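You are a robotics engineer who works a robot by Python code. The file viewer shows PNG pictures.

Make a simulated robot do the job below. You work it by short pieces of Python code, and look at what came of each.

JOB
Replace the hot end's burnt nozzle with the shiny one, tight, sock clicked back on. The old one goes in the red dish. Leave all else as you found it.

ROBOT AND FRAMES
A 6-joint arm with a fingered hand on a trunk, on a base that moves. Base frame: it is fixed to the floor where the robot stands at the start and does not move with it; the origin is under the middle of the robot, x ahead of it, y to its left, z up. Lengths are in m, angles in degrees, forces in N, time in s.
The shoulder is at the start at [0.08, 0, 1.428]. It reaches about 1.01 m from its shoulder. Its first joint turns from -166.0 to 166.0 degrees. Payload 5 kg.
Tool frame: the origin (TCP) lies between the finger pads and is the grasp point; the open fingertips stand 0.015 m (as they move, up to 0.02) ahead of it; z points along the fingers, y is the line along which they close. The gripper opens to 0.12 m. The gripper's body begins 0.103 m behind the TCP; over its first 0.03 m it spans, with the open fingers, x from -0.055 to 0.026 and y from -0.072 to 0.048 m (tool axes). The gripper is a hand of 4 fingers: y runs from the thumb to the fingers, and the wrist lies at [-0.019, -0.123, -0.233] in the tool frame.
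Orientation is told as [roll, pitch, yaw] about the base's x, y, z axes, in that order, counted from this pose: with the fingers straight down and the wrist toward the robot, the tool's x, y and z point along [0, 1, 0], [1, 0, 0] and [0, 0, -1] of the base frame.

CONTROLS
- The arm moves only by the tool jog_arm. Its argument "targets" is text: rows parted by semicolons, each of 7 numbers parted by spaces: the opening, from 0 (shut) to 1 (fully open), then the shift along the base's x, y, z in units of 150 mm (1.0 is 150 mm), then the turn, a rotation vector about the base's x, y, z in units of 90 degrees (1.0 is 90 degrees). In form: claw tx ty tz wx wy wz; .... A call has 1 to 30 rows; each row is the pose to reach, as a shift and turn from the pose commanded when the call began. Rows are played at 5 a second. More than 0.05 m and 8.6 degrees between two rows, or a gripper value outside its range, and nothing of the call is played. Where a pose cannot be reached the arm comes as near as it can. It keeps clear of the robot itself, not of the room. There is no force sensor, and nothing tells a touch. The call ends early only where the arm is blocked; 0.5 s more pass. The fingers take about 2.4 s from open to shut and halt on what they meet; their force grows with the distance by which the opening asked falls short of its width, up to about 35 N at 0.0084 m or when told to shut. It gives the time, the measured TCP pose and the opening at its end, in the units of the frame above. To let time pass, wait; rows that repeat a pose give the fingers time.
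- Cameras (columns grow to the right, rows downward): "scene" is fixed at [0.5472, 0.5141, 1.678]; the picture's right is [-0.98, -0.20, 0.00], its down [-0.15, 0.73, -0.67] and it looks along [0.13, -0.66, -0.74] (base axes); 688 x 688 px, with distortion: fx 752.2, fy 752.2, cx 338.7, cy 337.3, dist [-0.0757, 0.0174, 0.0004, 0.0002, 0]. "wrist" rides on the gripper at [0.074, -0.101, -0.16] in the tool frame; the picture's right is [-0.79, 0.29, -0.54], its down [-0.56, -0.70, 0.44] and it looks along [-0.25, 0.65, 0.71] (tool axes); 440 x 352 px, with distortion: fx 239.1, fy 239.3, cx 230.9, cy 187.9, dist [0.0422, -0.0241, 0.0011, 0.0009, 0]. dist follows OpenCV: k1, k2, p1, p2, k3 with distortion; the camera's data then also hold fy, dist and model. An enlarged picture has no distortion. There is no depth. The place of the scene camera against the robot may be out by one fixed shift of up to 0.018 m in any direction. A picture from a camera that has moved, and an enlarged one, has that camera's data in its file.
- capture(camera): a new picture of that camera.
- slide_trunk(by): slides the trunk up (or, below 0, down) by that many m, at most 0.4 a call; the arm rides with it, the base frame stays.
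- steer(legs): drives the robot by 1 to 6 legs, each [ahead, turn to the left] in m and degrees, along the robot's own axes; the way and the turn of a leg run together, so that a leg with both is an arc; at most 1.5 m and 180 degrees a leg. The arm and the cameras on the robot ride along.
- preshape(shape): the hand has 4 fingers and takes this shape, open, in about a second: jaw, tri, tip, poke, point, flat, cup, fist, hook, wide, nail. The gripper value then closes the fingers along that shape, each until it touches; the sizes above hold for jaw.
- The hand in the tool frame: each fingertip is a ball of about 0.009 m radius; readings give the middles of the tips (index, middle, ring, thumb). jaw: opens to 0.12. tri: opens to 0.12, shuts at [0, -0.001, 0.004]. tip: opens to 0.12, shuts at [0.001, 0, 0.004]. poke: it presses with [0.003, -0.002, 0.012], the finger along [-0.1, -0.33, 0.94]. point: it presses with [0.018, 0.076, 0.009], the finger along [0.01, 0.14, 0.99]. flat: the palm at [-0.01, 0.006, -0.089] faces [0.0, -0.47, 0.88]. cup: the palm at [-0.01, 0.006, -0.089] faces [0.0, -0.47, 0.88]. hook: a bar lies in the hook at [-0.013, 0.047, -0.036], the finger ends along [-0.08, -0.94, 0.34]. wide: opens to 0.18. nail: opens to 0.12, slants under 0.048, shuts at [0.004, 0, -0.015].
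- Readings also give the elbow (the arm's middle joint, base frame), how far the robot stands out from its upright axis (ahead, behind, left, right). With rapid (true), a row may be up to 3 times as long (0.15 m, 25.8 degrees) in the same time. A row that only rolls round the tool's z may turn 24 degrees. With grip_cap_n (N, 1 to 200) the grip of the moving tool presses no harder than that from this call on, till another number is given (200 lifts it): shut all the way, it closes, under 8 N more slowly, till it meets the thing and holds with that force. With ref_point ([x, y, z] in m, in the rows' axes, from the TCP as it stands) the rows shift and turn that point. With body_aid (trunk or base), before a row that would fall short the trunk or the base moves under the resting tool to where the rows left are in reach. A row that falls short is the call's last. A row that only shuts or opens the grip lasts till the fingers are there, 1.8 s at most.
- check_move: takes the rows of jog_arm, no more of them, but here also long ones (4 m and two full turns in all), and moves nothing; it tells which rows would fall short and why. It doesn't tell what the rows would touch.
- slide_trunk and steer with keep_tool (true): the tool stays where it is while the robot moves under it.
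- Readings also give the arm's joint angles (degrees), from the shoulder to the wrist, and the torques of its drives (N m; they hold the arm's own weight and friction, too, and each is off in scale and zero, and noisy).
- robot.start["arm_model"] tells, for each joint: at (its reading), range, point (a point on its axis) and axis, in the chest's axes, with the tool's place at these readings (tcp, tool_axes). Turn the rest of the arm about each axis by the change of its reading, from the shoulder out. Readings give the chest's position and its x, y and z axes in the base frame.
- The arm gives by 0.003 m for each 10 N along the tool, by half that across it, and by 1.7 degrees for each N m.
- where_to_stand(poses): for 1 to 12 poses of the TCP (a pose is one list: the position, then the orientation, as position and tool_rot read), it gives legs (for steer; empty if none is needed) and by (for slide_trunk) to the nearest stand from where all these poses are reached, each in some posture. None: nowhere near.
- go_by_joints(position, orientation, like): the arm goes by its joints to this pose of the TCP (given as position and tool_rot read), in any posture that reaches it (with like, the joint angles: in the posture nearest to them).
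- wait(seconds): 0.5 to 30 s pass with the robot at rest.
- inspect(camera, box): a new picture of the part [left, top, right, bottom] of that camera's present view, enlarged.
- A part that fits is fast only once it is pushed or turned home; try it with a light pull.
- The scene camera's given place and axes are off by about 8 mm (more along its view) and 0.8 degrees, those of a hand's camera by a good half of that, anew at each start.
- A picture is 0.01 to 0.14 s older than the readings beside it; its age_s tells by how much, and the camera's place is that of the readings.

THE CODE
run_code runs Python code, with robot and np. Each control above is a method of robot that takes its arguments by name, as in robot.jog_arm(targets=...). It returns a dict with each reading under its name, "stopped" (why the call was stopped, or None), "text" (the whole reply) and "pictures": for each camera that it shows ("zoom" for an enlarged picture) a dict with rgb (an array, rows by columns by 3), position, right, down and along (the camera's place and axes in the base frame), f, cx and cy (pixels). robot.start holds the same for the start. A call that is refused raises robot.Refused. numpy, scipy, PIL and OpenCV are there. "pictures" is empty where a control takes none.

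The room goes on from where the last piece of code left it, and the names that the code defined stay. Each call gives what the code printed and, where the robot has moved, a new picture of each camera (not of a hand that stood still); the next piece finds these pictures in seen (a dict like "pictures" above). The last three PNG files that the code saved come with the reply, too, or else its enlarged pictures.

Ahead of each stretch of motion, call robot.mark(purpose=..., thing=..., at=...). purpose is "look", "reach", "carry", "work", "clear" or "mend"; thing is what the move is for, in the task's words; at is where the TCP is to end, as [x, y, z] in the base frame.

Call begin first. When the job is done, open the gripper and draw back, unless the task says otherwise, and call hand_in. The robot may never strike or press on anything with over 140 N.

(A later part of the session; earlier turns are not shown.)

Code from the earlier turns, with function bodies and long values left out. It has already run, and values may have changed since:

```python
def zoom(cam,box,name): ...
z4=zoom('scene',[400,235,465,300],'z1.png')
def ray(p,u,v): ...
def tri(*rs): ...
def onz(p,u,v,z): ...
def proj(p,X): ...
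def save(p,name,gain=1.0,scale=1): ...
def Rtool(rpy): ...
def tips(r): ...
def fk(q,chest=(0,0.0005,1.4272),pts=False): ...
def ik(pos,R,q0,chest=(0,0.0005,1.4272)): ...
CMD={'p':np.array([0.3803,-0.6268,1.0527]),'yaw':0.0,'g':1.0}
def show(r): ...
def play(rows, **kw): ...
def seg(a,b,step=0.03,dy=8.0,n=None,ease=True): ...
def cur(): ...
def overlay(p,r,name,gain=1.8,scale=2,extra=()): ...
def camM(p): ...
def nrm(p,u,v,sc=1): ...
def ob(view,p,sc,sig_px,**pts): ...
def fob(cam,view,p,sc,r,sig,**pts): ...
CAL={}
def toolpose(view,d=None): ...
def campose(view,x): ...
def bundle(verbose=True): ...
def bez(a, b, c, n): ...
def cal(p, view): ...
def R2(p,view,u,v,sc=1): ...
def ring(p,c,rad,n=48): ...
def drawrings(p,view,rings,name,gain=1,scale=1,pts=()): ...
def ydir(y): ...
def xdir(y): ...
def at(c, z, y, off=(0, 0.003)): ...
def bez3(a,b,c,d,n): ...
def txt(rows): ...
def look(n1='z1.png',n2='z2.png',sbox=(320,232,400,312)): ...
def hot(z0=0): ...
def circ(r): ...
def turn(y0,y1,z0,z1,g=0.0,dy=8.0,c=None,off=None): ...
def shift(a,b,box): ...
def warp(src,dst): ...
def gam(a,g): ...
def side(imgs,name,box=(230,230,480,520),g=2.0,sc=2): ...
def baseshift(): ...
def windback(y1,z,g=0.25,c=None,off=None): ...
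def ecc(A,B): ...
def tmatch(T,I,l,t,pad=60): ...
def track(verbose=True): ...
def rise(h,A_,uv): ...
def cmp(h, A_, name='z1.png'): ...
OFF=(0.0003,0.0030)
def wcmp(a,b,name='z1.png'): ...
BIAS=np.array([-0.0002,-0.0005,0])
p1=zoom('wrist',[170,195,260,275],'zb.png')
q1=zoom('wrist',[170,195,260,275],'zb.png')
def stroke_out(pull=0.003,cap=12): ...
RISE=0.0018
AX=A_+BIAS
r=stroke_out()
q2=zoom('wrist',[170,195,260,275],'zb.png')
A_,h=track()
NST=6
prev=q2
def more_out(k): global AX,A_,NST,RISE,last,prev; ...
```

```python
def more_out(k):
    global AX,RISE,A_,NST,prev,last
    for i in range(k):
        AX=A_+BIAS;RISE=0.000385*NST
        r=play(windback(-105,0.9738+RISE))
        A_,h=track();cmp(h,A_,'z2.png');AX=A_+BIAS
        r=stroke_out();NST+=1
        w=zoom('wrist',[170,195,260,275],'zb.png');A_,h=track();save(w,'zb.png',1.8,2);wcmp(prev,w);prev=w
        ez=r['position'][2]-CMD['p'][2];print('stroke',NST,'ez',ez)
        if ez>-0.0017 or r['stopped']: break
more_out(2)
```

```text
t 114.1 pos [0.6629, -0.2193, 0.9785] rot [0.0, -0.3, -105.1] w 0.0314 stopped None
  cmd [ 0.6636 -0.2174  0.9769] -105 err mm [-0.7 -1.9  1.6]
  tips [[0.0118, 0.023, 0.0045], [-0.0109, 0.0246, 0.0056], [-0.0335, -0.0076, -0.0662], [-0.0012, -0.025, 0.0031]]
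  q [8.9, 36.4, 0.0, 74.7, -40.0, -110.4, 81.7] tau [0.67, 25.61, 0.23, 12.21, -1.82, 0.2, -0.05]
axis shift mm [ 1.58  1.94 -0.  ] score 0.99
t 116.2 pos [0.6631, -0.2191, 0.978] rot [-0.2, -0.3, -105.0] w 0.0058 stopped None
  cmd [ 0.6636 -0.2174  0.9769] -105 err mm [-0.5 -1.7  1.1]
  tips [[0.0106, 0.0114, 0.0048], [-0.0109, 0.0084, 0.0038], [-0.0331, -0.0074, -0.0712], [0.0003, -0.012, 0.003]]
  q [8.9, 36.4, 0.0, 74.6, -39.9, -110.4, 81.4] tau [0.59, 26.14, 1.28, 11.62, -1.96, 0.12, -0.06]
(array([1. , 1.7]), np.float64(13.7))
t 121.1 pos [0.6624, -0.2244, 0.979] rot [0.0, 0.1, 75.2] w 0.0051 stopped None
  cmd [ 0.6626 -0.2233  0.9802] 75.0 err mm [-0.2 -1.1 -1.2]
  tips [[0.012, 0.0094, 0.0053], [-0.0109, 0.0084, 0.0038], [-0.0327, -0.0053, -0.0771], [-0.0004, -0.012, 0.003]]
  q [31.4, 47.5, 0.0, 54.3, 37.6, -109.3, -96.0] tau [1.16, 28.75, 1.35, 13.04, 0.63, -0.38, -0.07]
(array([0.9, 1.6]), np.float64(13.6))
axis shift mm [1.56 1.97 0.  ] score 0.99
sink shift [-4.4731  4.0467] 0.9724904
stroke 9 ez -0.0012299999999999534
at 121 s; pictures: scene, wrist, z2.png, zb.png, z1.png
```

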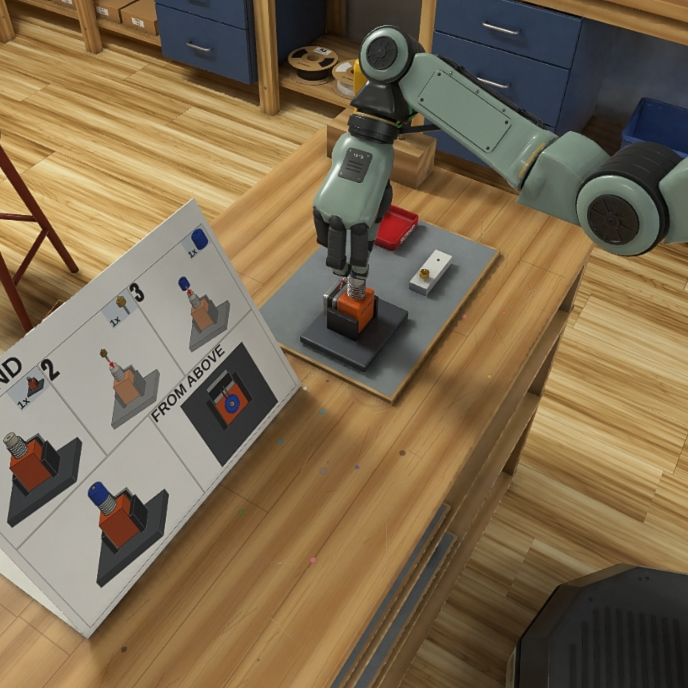

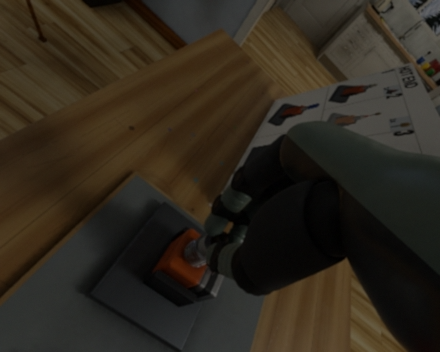

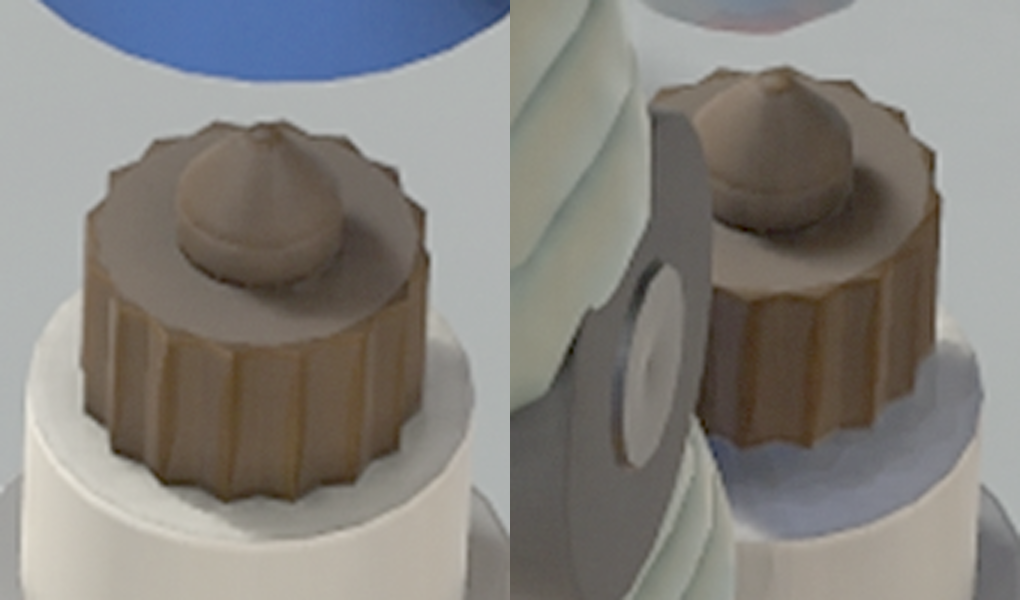

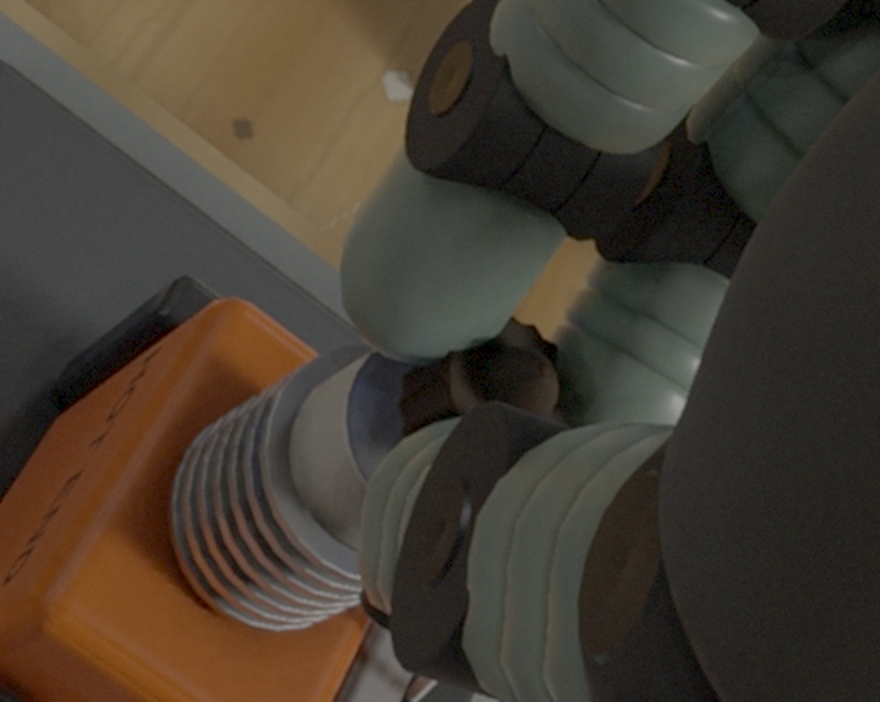

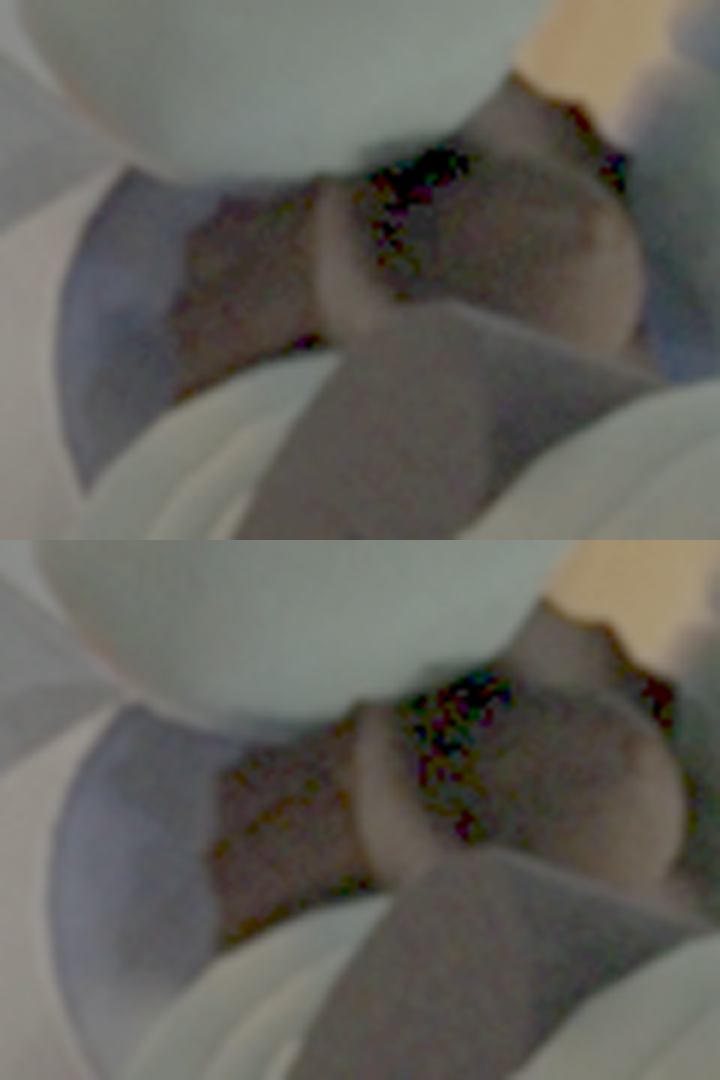

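```python
p0=CMD['p'].copy()
robot.mark(purpose='carry',thing='burnt nozzle',at=[0.648,-0.451,0.89])
r=play([(0,p0+[0,0,dz],75) for dz in (0.002,0.005,0.009,0.014,0.019,0.024)]);print(circ(r));rH=r
t1,t2=look(sbox=(326,230,392,296));A_,h=track();VH=(CMD['p'].copy(),75.0)
```

```text
t 122.7 pos [0.6617, -0.2246, 1.0054] rot [0.1, 0.2, 75.1] w 0.005 stopped None
  cmd [ 0.6626 -0.2233  1.0042] 75 err mm [-0.9 -1.3  1.2]
  tips [[0.012, 0.0094, 0.0053], [-0.0109, 0.0084, 0.0038], [-0.0327, -0.0053, -0.0771], [-0.0004, -0.012, 0.003]]
  q [31.3, 48.2, 0.0, 57.2, 38.3, -112.0, -93.5] tau [0.22, 30.1, 0.42, 11.46, 0.74, -0.08, -0.08]
(array([0.9, 1.6]), np.float64(13.6))
axis shift mm [1.57 1.92 0.  ] score 0.99
at 123 s; pictures: scene, wrist, z1.png, z2.png
```

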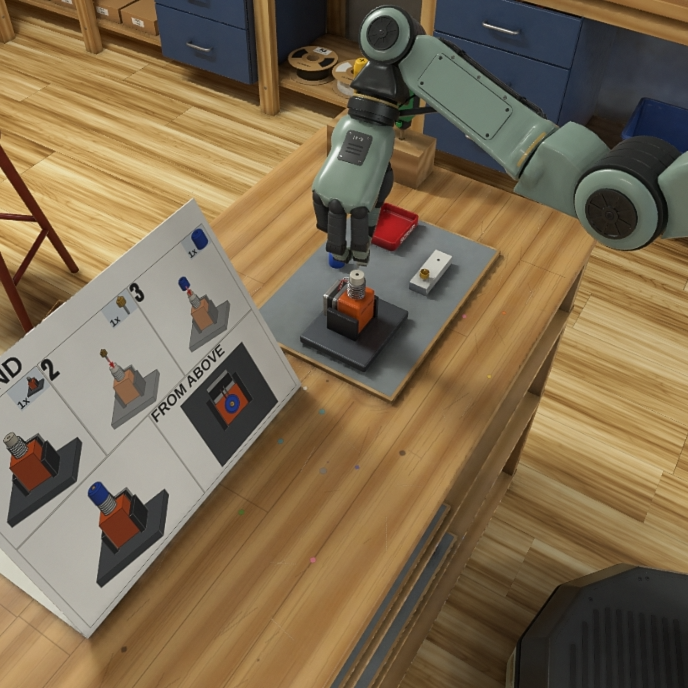

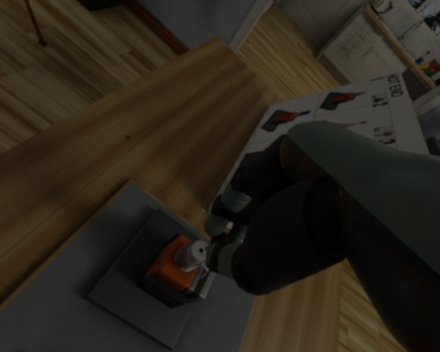

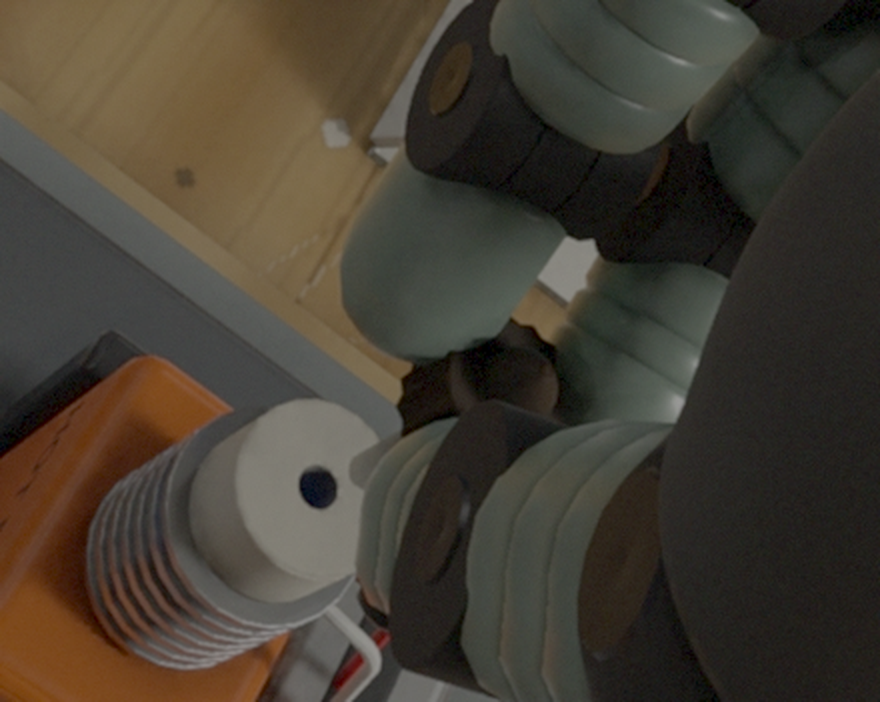

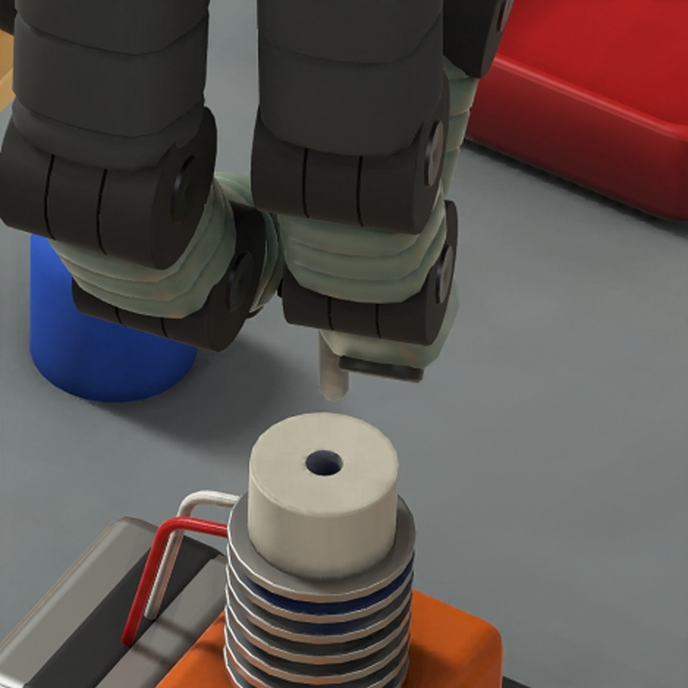

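```python
print('hole',tri(R2(t2,'S',323,463),R2(t1,VH,318,487,2)),'track',A_)
st,e=tri(R2(t2,'S',334,394),R2(t1,VH,361,470,2));print('stem tip',st,e,'rel',st-CMD['p'])
DISH=np.array([0.648,-0.451,0])
zrel=0.8535+(CMD['p'][2]-st[2])+0.003
end=at(DISH,zrel,-20,OFF);print(end)
rows=bez3(cur(),(0,[0.66,-0.28,1.035],40),(0,[end[0],end[1],1.0],-20),(0,end+[0,0,0.012],-20),15)+[(0,end+[0,0,0.004],-20),(0,end,-20)]
print(robot.check_move(targets=txt(rows))['text'])
for g,p,y in rows: print(p,round(y))
```

```text
hole (array([ 0.663 , -0.2197,  0.963 ]), [0.00040873675773787796, 0.0004087367577376083]) track [ 0.6633 -0.2199  0.    ]
stem tip [ 0.6623 -0.221   0.9743] [0.0002647550633124362, 0.00026475506331260633] rel [-0.0003  0.0023 -0.0299]
[ 0.6451 -0.4503  0.8864]
every row is in reach
fingertips at the last pose, as now bent (base frame): [[0.658, -0.443, 0.881], [0.649, -0.465, 0.882], [0.629, -0.48, 0.964], [0.633, -0.447, 0.883]]
[ 0.6619 -0.2361  1.0095] 68
[ 0.661  -0.2514  1.013 ] 60
[ 0.6598 -0.2687  1.0148] 52
[ 0.6584 -0.2875  1.0148] 43
[ 0.6569 -0.3073  1.013 ] 35
[ 0.6553 -0.3277  1.0095] 26
[ 0.6537 -0.348   1.0043] 18
[ 0.6521 -0.3679  0.9972] 11
[ 0.6505 -0.3867  0.9884] 3
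[ 0.649  -0.404   0.9778] -3
[ 0.6477 -0.4193  0.9655] -9
[ 0.6467 -0.4321  0.9514] -13
[ 0.6458 -0.4418  0.9355] -17
[ 0.6453 -0.4481  0.9179] -19
[ 0.6451 -0.4503  0.8984] -20
[ 0.6451 -0.4503  0.8904] -20
[ 0.6451 -0.4503  0.8864] -20
at 123 s; pictures: scene, wrist
```

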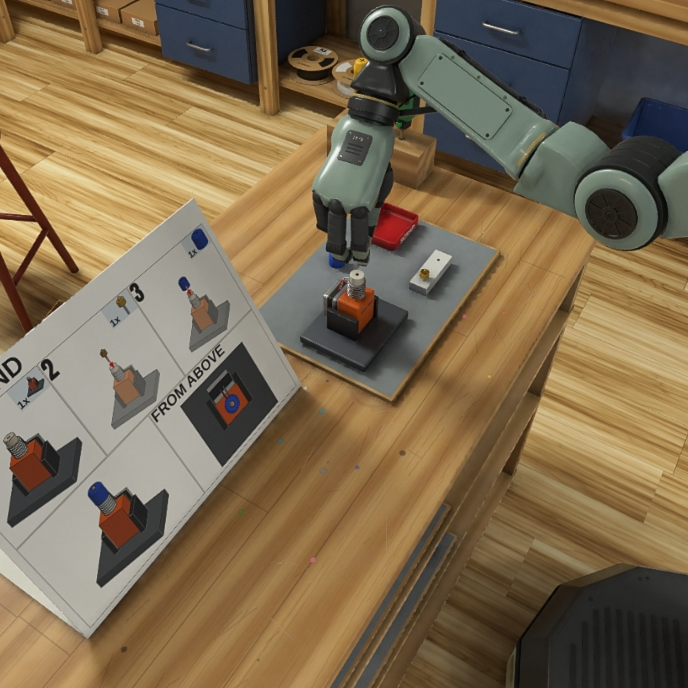

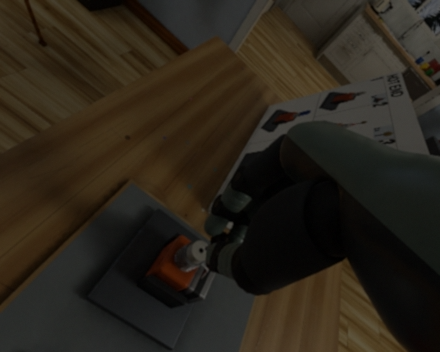

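```python
robot.mark(purpose='carry',thing='burnt nozzle',at=list(end))
rows=bez3(cur(),(0,[0.66,-0.28,1.035],40),(0,[end[0],end[1],1.0],-20),(0,end+[0,0,0.012],-20),16)+[(0,end+[0,0,0.004],-20),(0,end-[0,0,0.001],-20)]
r=play(rows)
u1,u2=look(sbox=(345,165,435,255))
```

```text
t 126.7 pos [0.6445, -0.4514, 0.8862] rot [-0.1, 0.2, -20.0] w 0.0051 stopped None
  cmd [ 0.6451 -0.4503  0.8854] -20 err mm [-0.6 -1.1  0.8]
  tips [[0.011, 0.0105, 0.0051], [-0.0109, 0.0084, 0.0038], [-0.0327, -0.0053, -0.0771], [0.0004, -0.0124, 0.0036]]
  q [43.9, 36.3, 0.0, 59.6, 15.7, -62.1, -27.0] tau [0.16, 27.02, 1.12, 13.82, 0.11, 0.97, 0.07]
at 127 s; pictures: scene, wrist, z1.png, z2.png
```

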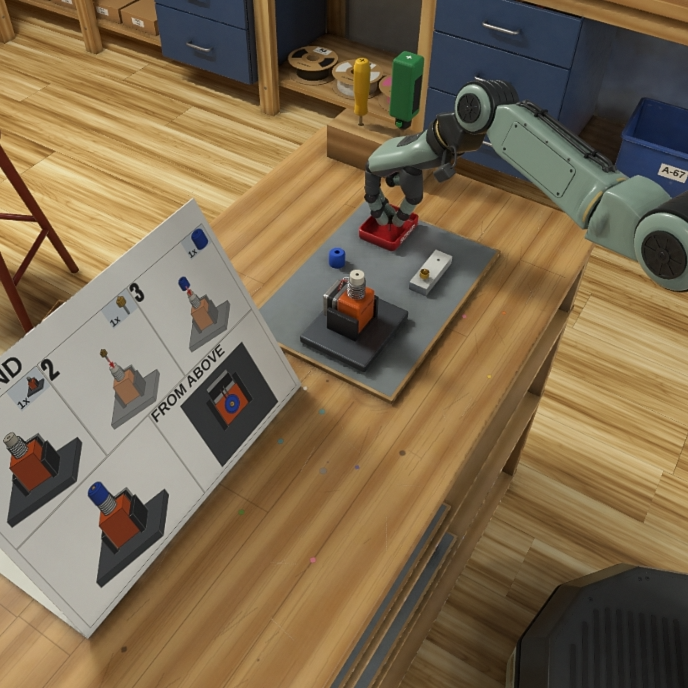

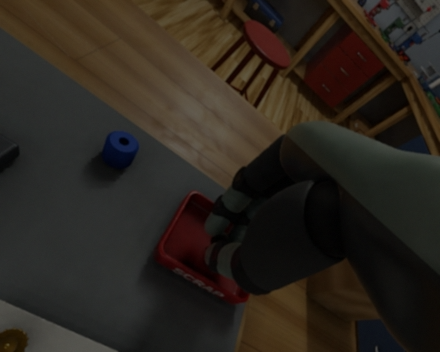

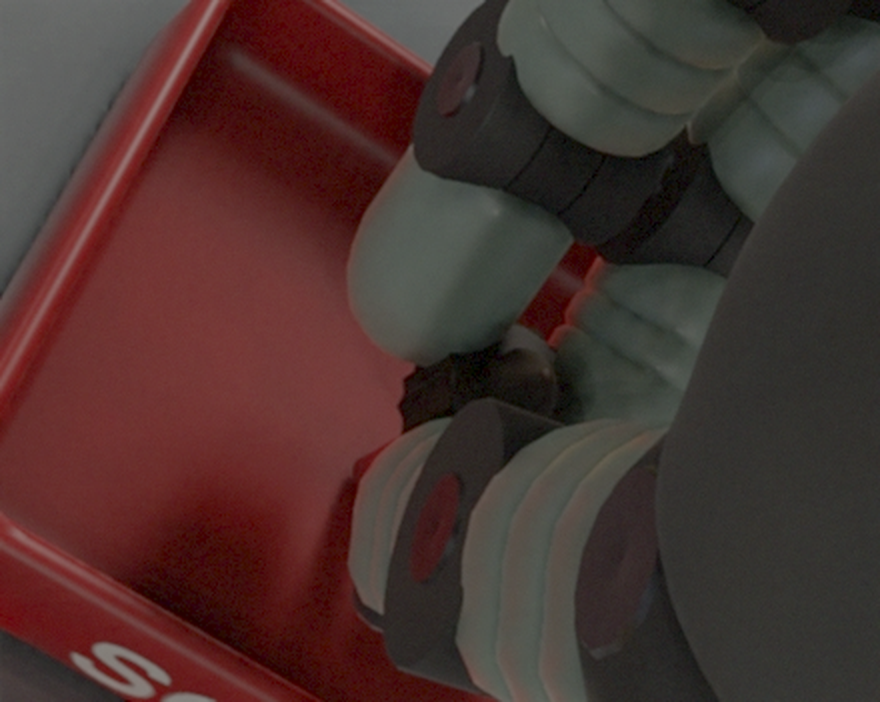

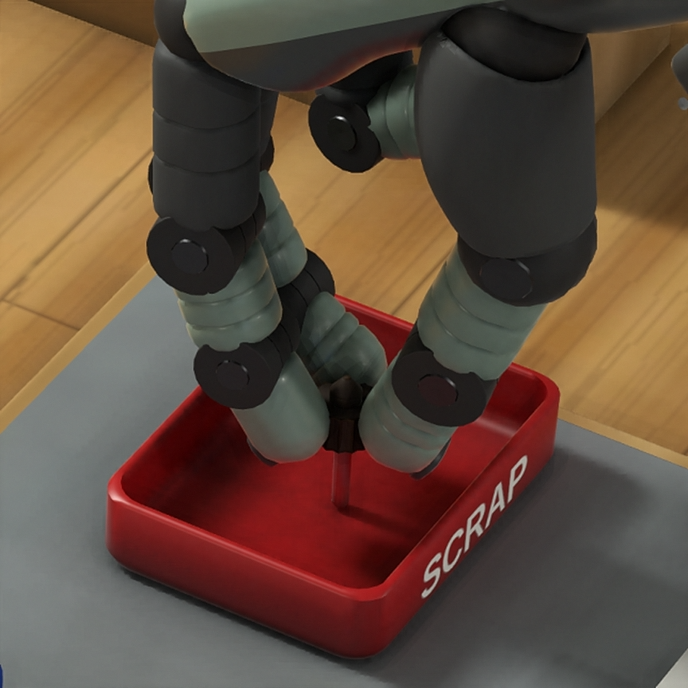

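```python
v1=robot.inspect(camera='scene',box=[400,235,465,300])['pictures']['zoom']
d,sc=tmatch(z4['rgb'][335:470,205:335],v1['rgb'],205,335);p=cal(z4,'S')
NEW=CAL['P']['tip']+(onz(p,270+d[0],400+d[1],0.877)-onz(p,270,400,0.877));print(d,sc,NEW)
drawrings(v1,'S',[(NEW-[0,0,0.0057],0.0075),(NEW-[0,0,0.0147],0.0075)],'z1.png',pts=[NEW])
p0=CMD['p'].copy()
robot.mark(purpose='clear',thing='burnt nozzle',at=list(p0+[0,0,0.03]))
r=play([(0.25,p0,-20),(0.25,p0+[0,0,0.008],-20),(0.25,p0+[0,0,0.025],-20)])
YN=12
robot.mark(purpose='reach',thing='shiny nozzle',at=list(at(NEW,0.8805,YN,OFF)))
end=at(NEW,0.908,YN,OFF)
r=play(bez(cur(),(0.26,[0.60,-0.38,0.945],0),(0.26,end,YN),7));rN=r;VN=(CMD['p'].copy(),YN)
v2=zoom('wrist',[170,195,260,275],'z2.png');save(v2,'z2.png',1.8,2)
v3=zoom('scene',[350,195,470,315],'z3.png')
```

```text
[-10.7259   7.2734] 0.9951199 [ 0.5766 -0.3367  0.8851]
t 128.8 pos [0.6456, -0.4514, 0.9106] rot [-0.2, 0.1, -20.0] w 0.0308 stopped None
  cmd [ 0.6451 -0.4503  0.9104] -20 err mm [ 0.5 -1.1  0.2]
  tips [[0.0113, 0.0247, 0.0051], [-0.0111, 0.024, 0.0044], [-0.033, -0.009, -0.0647], [0.0001, -0.0249, 0.0029]]
  q [43.8, 36.3, 0.0, 63.7, 15.1, -66.1, -25.7] tau [0.65, 27.86, 0.3, 13.45, 0.19, 1.0, -0.01]
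t 130.6 pos [0.5757, -0.3374, 0.9077] rot [0.0, -0.1, 11.9] w 0.0322 stopped None
  cmd [ 0.5737 -0.3376  0.908 ] 12.0 err mm [ 2.   0.2 -0.3]
  tips [[0.0109, 0.0244, 0.0055], [-0.0111, 0.024, 0.0044], [-0.033, -0.009, -0.0647], [0.0004, -0.0259, 0.0028]]
  q [45.4, 24.1, 0.0, 84.0, 30.6, -86.4, -53.2] tau [1.54, 21.57, 0.76, 13.7, 0.8, 0.66, 0.02]
at 131 s; pictures: scene, wrist, z1.png, z2.png, z3.png
```

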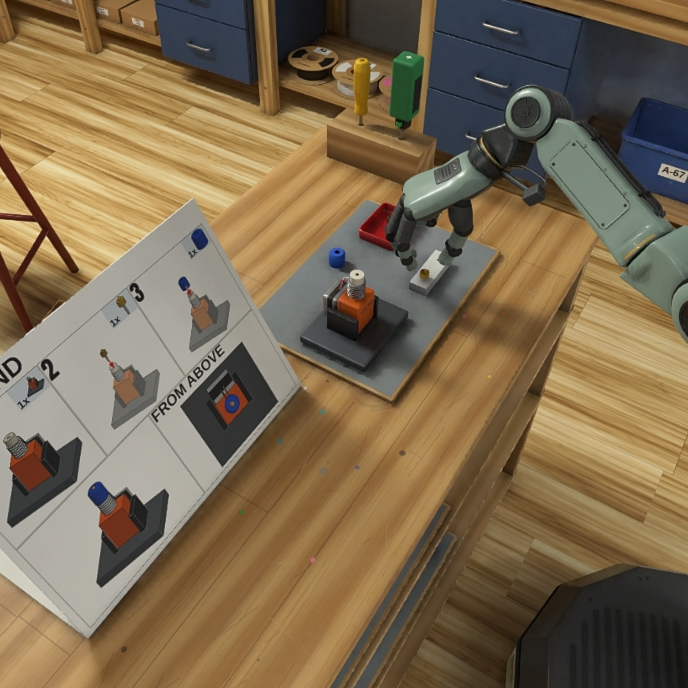

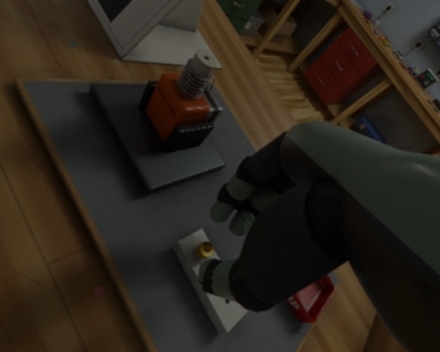

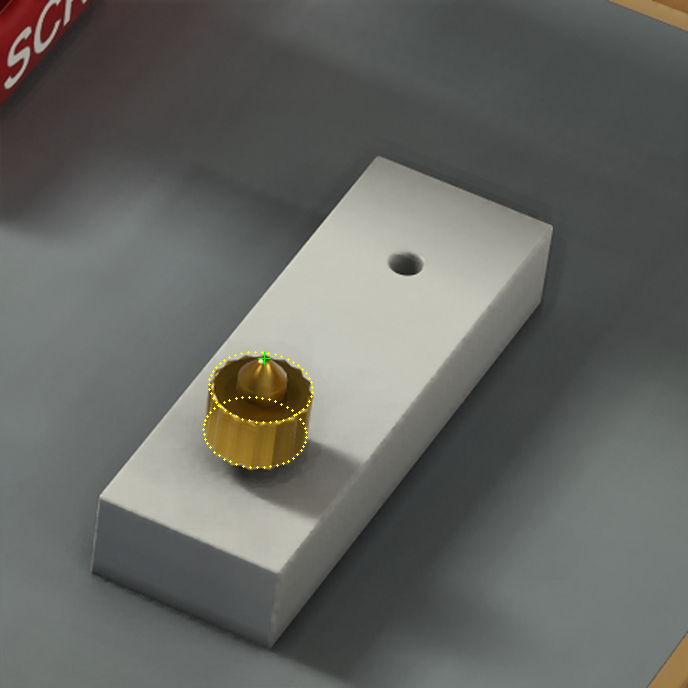

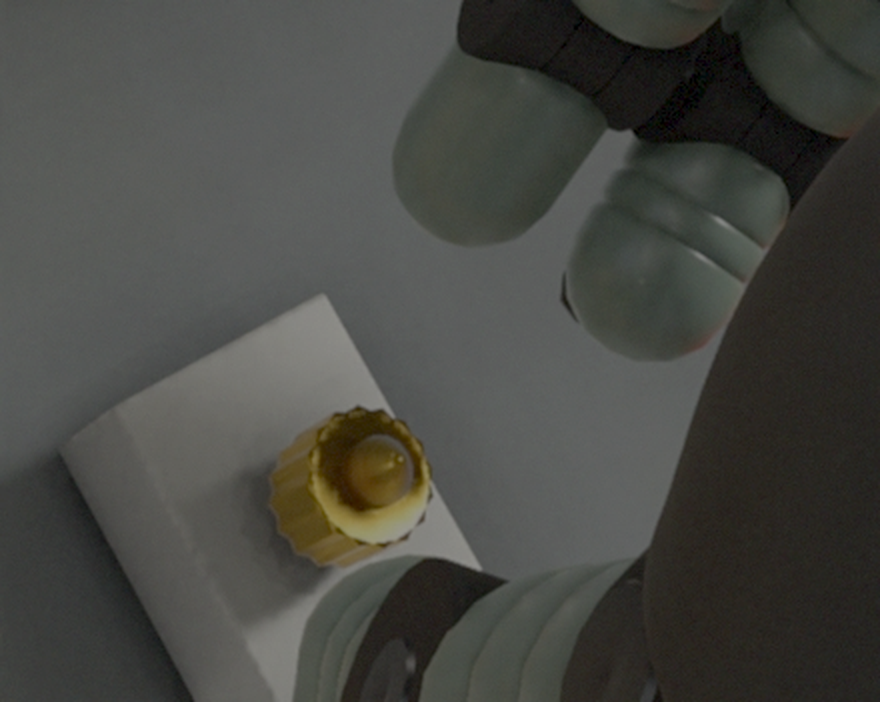

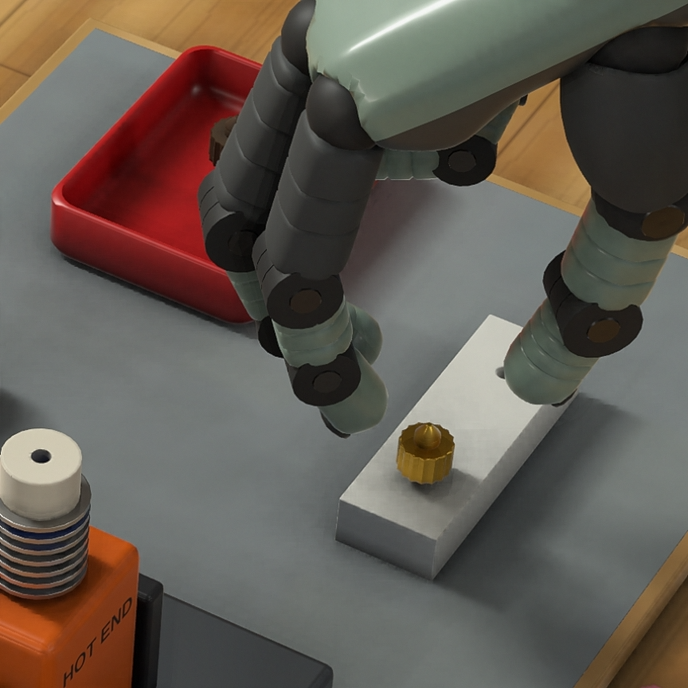

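```python
drawrings(v2,VN,[(NEW-[0,0,0.0057],0.0075),(NEW-[0,0,0.0147],0.0075)],'z1.png',1.8,2,pts=[NEW])
print(onz(cal(v2,VN),(370.5)/2-.5,(477.5)/2-.5,NEW[2]-0.0057))
```

```text
[ 0.5749 -0.3369  0.8794]
at 131 s; pictures: z1.png
```

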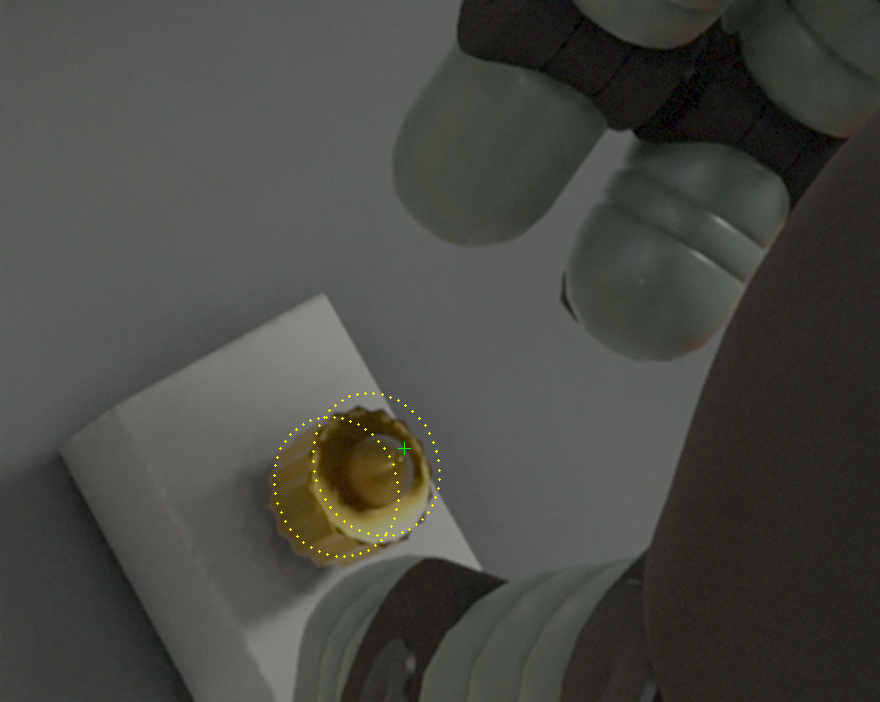

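```python
g=at(NEW-[0.0006,0,0],0.8803,YN,OFF)
r=play(seg(cur(),(0.25,g+[0,0,0.002],YN),n=3)+[(0.24,g,YN)])
w1_,w2_=look(sbox=(390,235,460,305))
drawrings(w1_,(CMD['p'],YN),[(NEW-[0,0,0.0057],0.0075),(NEW-[0,0,0.0147],0.0075)],'z1.png',1.8,2,pts=[NEW]);save(w2_,'z2.png')
```

```text
t 131.9 pos [0.5738, -0.3373, 0.8809] rot [0.1, -0.1, 11.8] w 0.0284 stopped None
  cmd [ 0.5731 -0.3376  0.8803] 12 err mm [0.7 0.3 0.6]
  tips [[0.0107, 0.024, 0.005], [-0.011, 0.0235, 0.0034], [-0.033, -0.009, -0.0647], [0.0003, -0.0229, 0.0023]]
  q [45.4, 23.4, 0.0, 80.4, 30.8, -82.8, -55.4] tau [0.24, 21.98, 0.73, 13.19, 0.78, 0.61, -0.1]
at 132 s; pictures: scene, wrist, z1.png, z2.png
```

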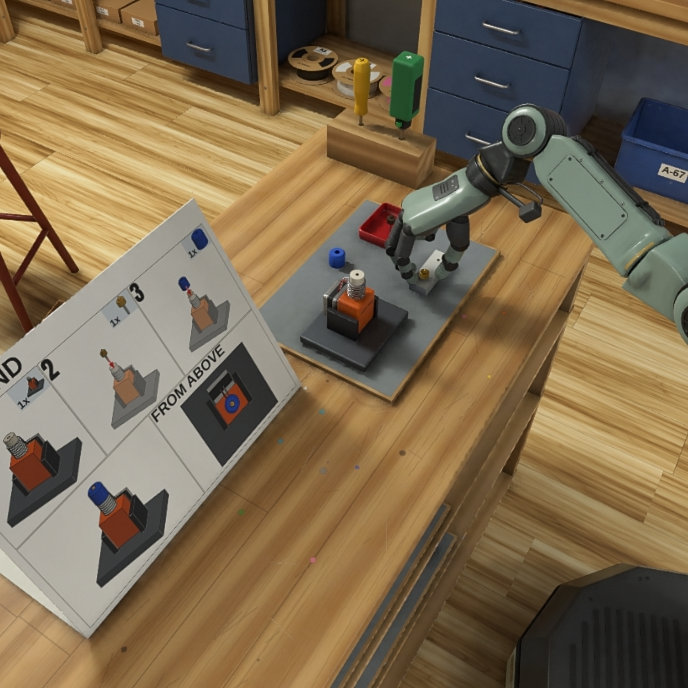

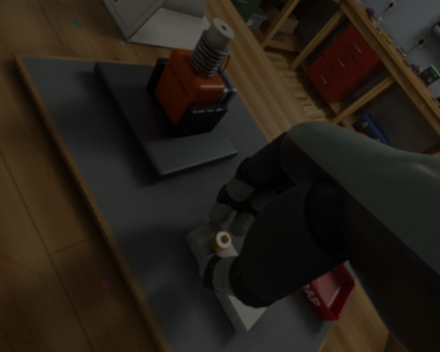

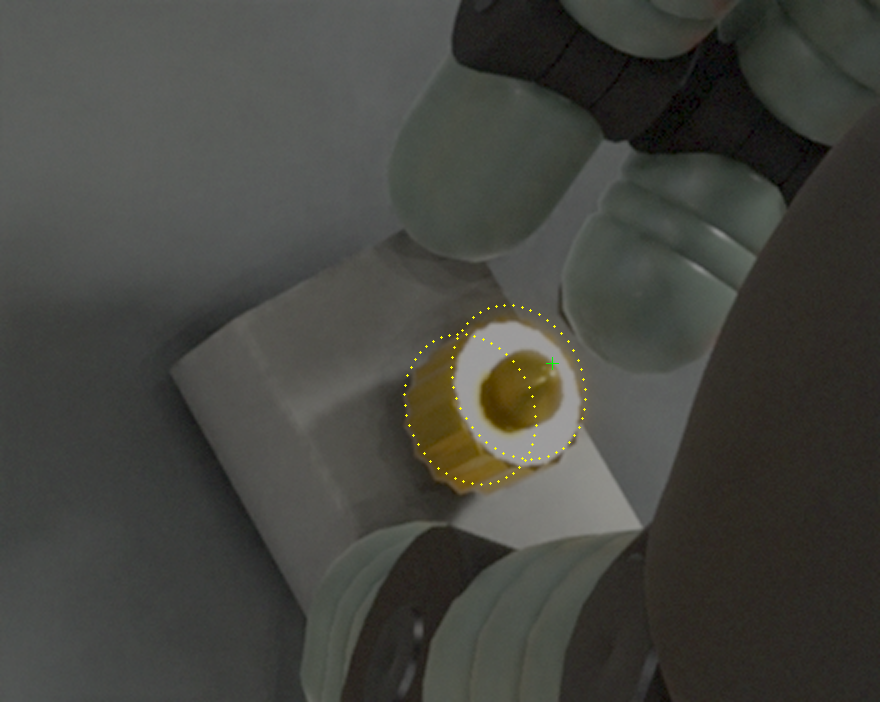

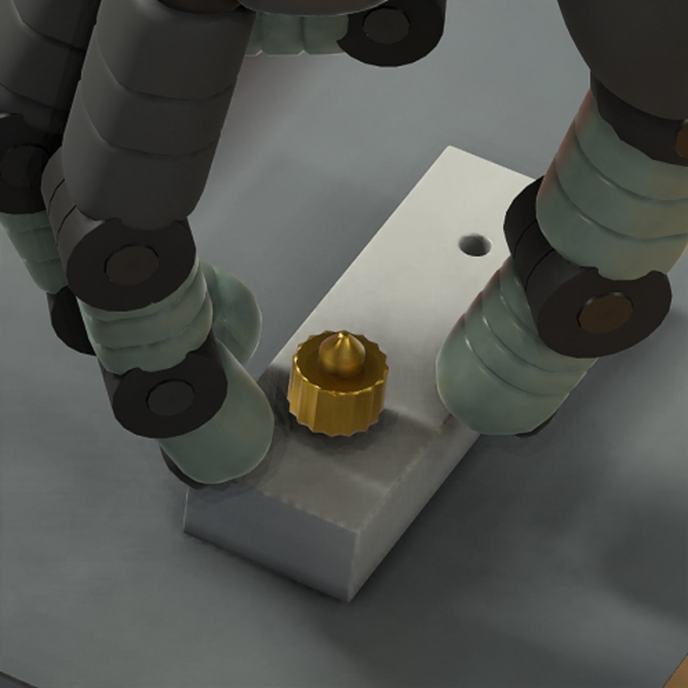

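```python
r=play([(0,g,YN)],grip_cap_n=12);print(circ(r))
robot.mark(purpose='carry',thing='shiny nozzle',at=list(at(A_,0.997,75,OFF)))
r=play([(0,g+[0,0,dz],YN) for dz in (0.002,0.006,0.012,0.019,0.028)]);print(circ(r));VP=(CMD['p'].copy(),YN)
x1,x2=look(sbox=(395,225,461,291))
```

```text
t 133.4 pos [0.5738, -0.3369, 0.8813] rot [0.1, -0.1, 11.8] w 0.0053 stopped None
  cmd [ 0.5731 -0.3376  0.8803] 12 err mm [0.7 0.7 1. ]
  tips [[0.0107, 0.0099, 0.0053], [-0.0104, 0.0117, 0.0041], [-0.0325, -0.0084, -0.0681], [0.001, -0.0135, 0.0024]]
  q [45.4, 23.3, 0.0, 80.5, 30.9, -82.8, -55.3] tau [0.81, 20.67, 0.51, 12.08, 0.28, 0.62, -0.08]
(array([-0.7,  0.9]), np.float64(14.5))
t 134.8 pos [0.5734, -0.3386, 0.9078] rot [0.0, -0.1, 11.8] w 0.0037 stopped None
  cmd [ 0.5731 -0.3376  0.9083] 12 err mm [ 0.3 -1.  -0.5]
  tips [[0.0112, 0.0093, 0.0056], [-0.0121, 0.0122, 0.0038], [-0.0328, -0.0055, -0.0779], [0.0004, -0.0122, 0.0027]]
  q [45.4, 24.0, 0.0, 84.1, 30.6, -86.5, -53.2] tau [0.48, 22.23, 0.95, 12.16, 0.76, 0.51, -0.02]
(array([-1.5,  2.2]), np.float64(14.5))
at 135 s; pictures: scene, wrist, z1.png, z2.png
```

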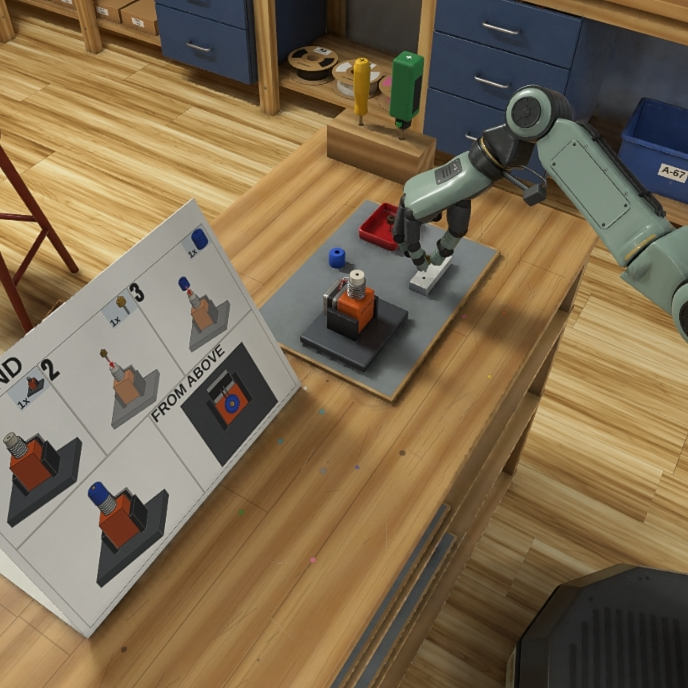

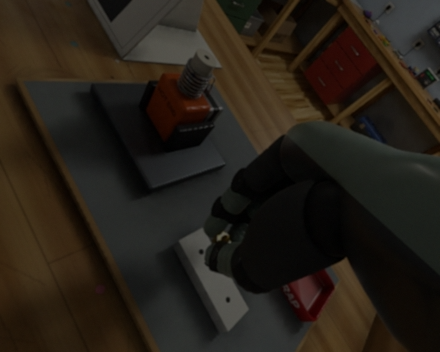

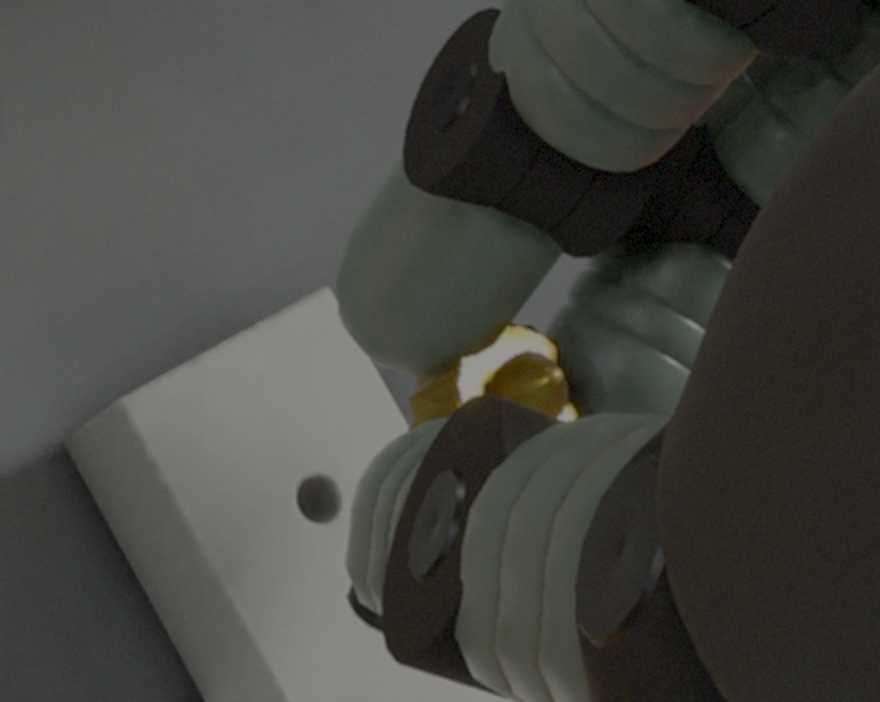

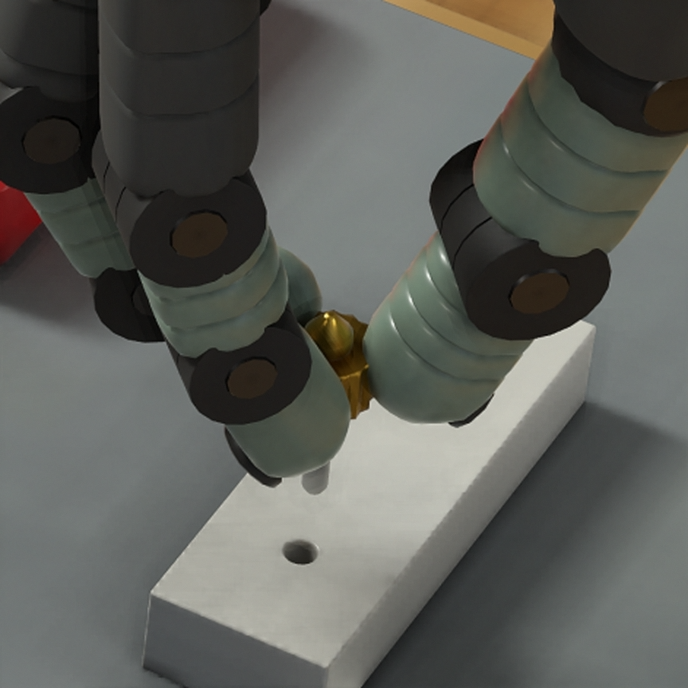

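```python
def totool(X,view):
    p,y=view;return Rtool([0,0,y]).T@(np.array(X)-p)
nt,e=tri(R2(x2,'S',330,315),R2(x1,VP,553,372,2));print('nozzle tip',nt,e,totool(nt,VP))
p=cal(x2,'S');print('stem if upright',proj(p,nt-[0,0,0.0325]),'seen (314,486)')
A_,h=track()
OFFN=(-0.0007,0.0022)
end=at(A_,0.9975,75,OFFN)
rows=bez3(cur(),(0,[0.575,-0.335,1.01],30),(0,[end[0]-0.01,end[1]-0.015,1.04],72),(0,end,75),13)
for g_,p_,y in rows: print(p_,round(y,1))
r=play(rows);print(circ(r));VQ=(CMD['p'].copy(),75.0)
y1,y2=look(sbox=(335,245,379,289))
```

```text
nozzle tip [ 0.5768 -0.3377  0.912 ] [1.9641687886483557e-05, 1.9641687886357478e-05] [-0.0008  0.0036 -0.0037]
stem if upright [308.1776 479.8834] seen (314,486)
axis shift mm [1.57 1.89 0.  ] score 1.0
[ 0.5748 -0.3354  0.9305] 16.6
[ 0.5788 -0.3303  0.9501] 21.8
[ 0.5847 -0.3227  0.9672] 27.5
[ 0.5921 -0.3133  0.9818] 33.6
[ 0.6006 -0.3024  0.9938] 39.8
[ 0.6098 -0.2905  1.0032] 46.1
[ 0.6193 -0.2782  1.0101] 52.1
[ 0.6288 -0.2659  1.0144] 57.8
[ 0.6379 -0.2541  1.0162] 63.0
[ 0.6461 -0.2433  1.0154] 67.5
[ 0.6532 -0.234   1.012 ] 71.1
[ 0.6586 -0.2267  1.006 ] 73.6
[ 0.662  -0.2219  0.9975] 75.0
t 137.8 pos [0.6625, -0.2217, 0.9974] rot [0.0, -0.2, 74.7] w 0.0037 stopped None
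  cmd [ 0.662  -0.2219  0.9975] 75.0 err mm [ 0.5  0.2 -0.1]
  tips [[0.0112, 0.0093, 0.0056], [-0.0121, 0.0122, 0.0038], [-0.0328, -0.0055, -0.0779], [0.0004, -0.0122, 0.0027]]
  q [31.4, 47.6, 0.0, 57.1, 38.5, -111.3, -93.8] tau [0.16, 28.18, 0.65, 11.44, 0.99, -0.16, 0.11]
(array([-1.5,  2.2]), np.float64(14.5))
at 138 s; pictures: scene, wrist, z1.png, z2.png
```

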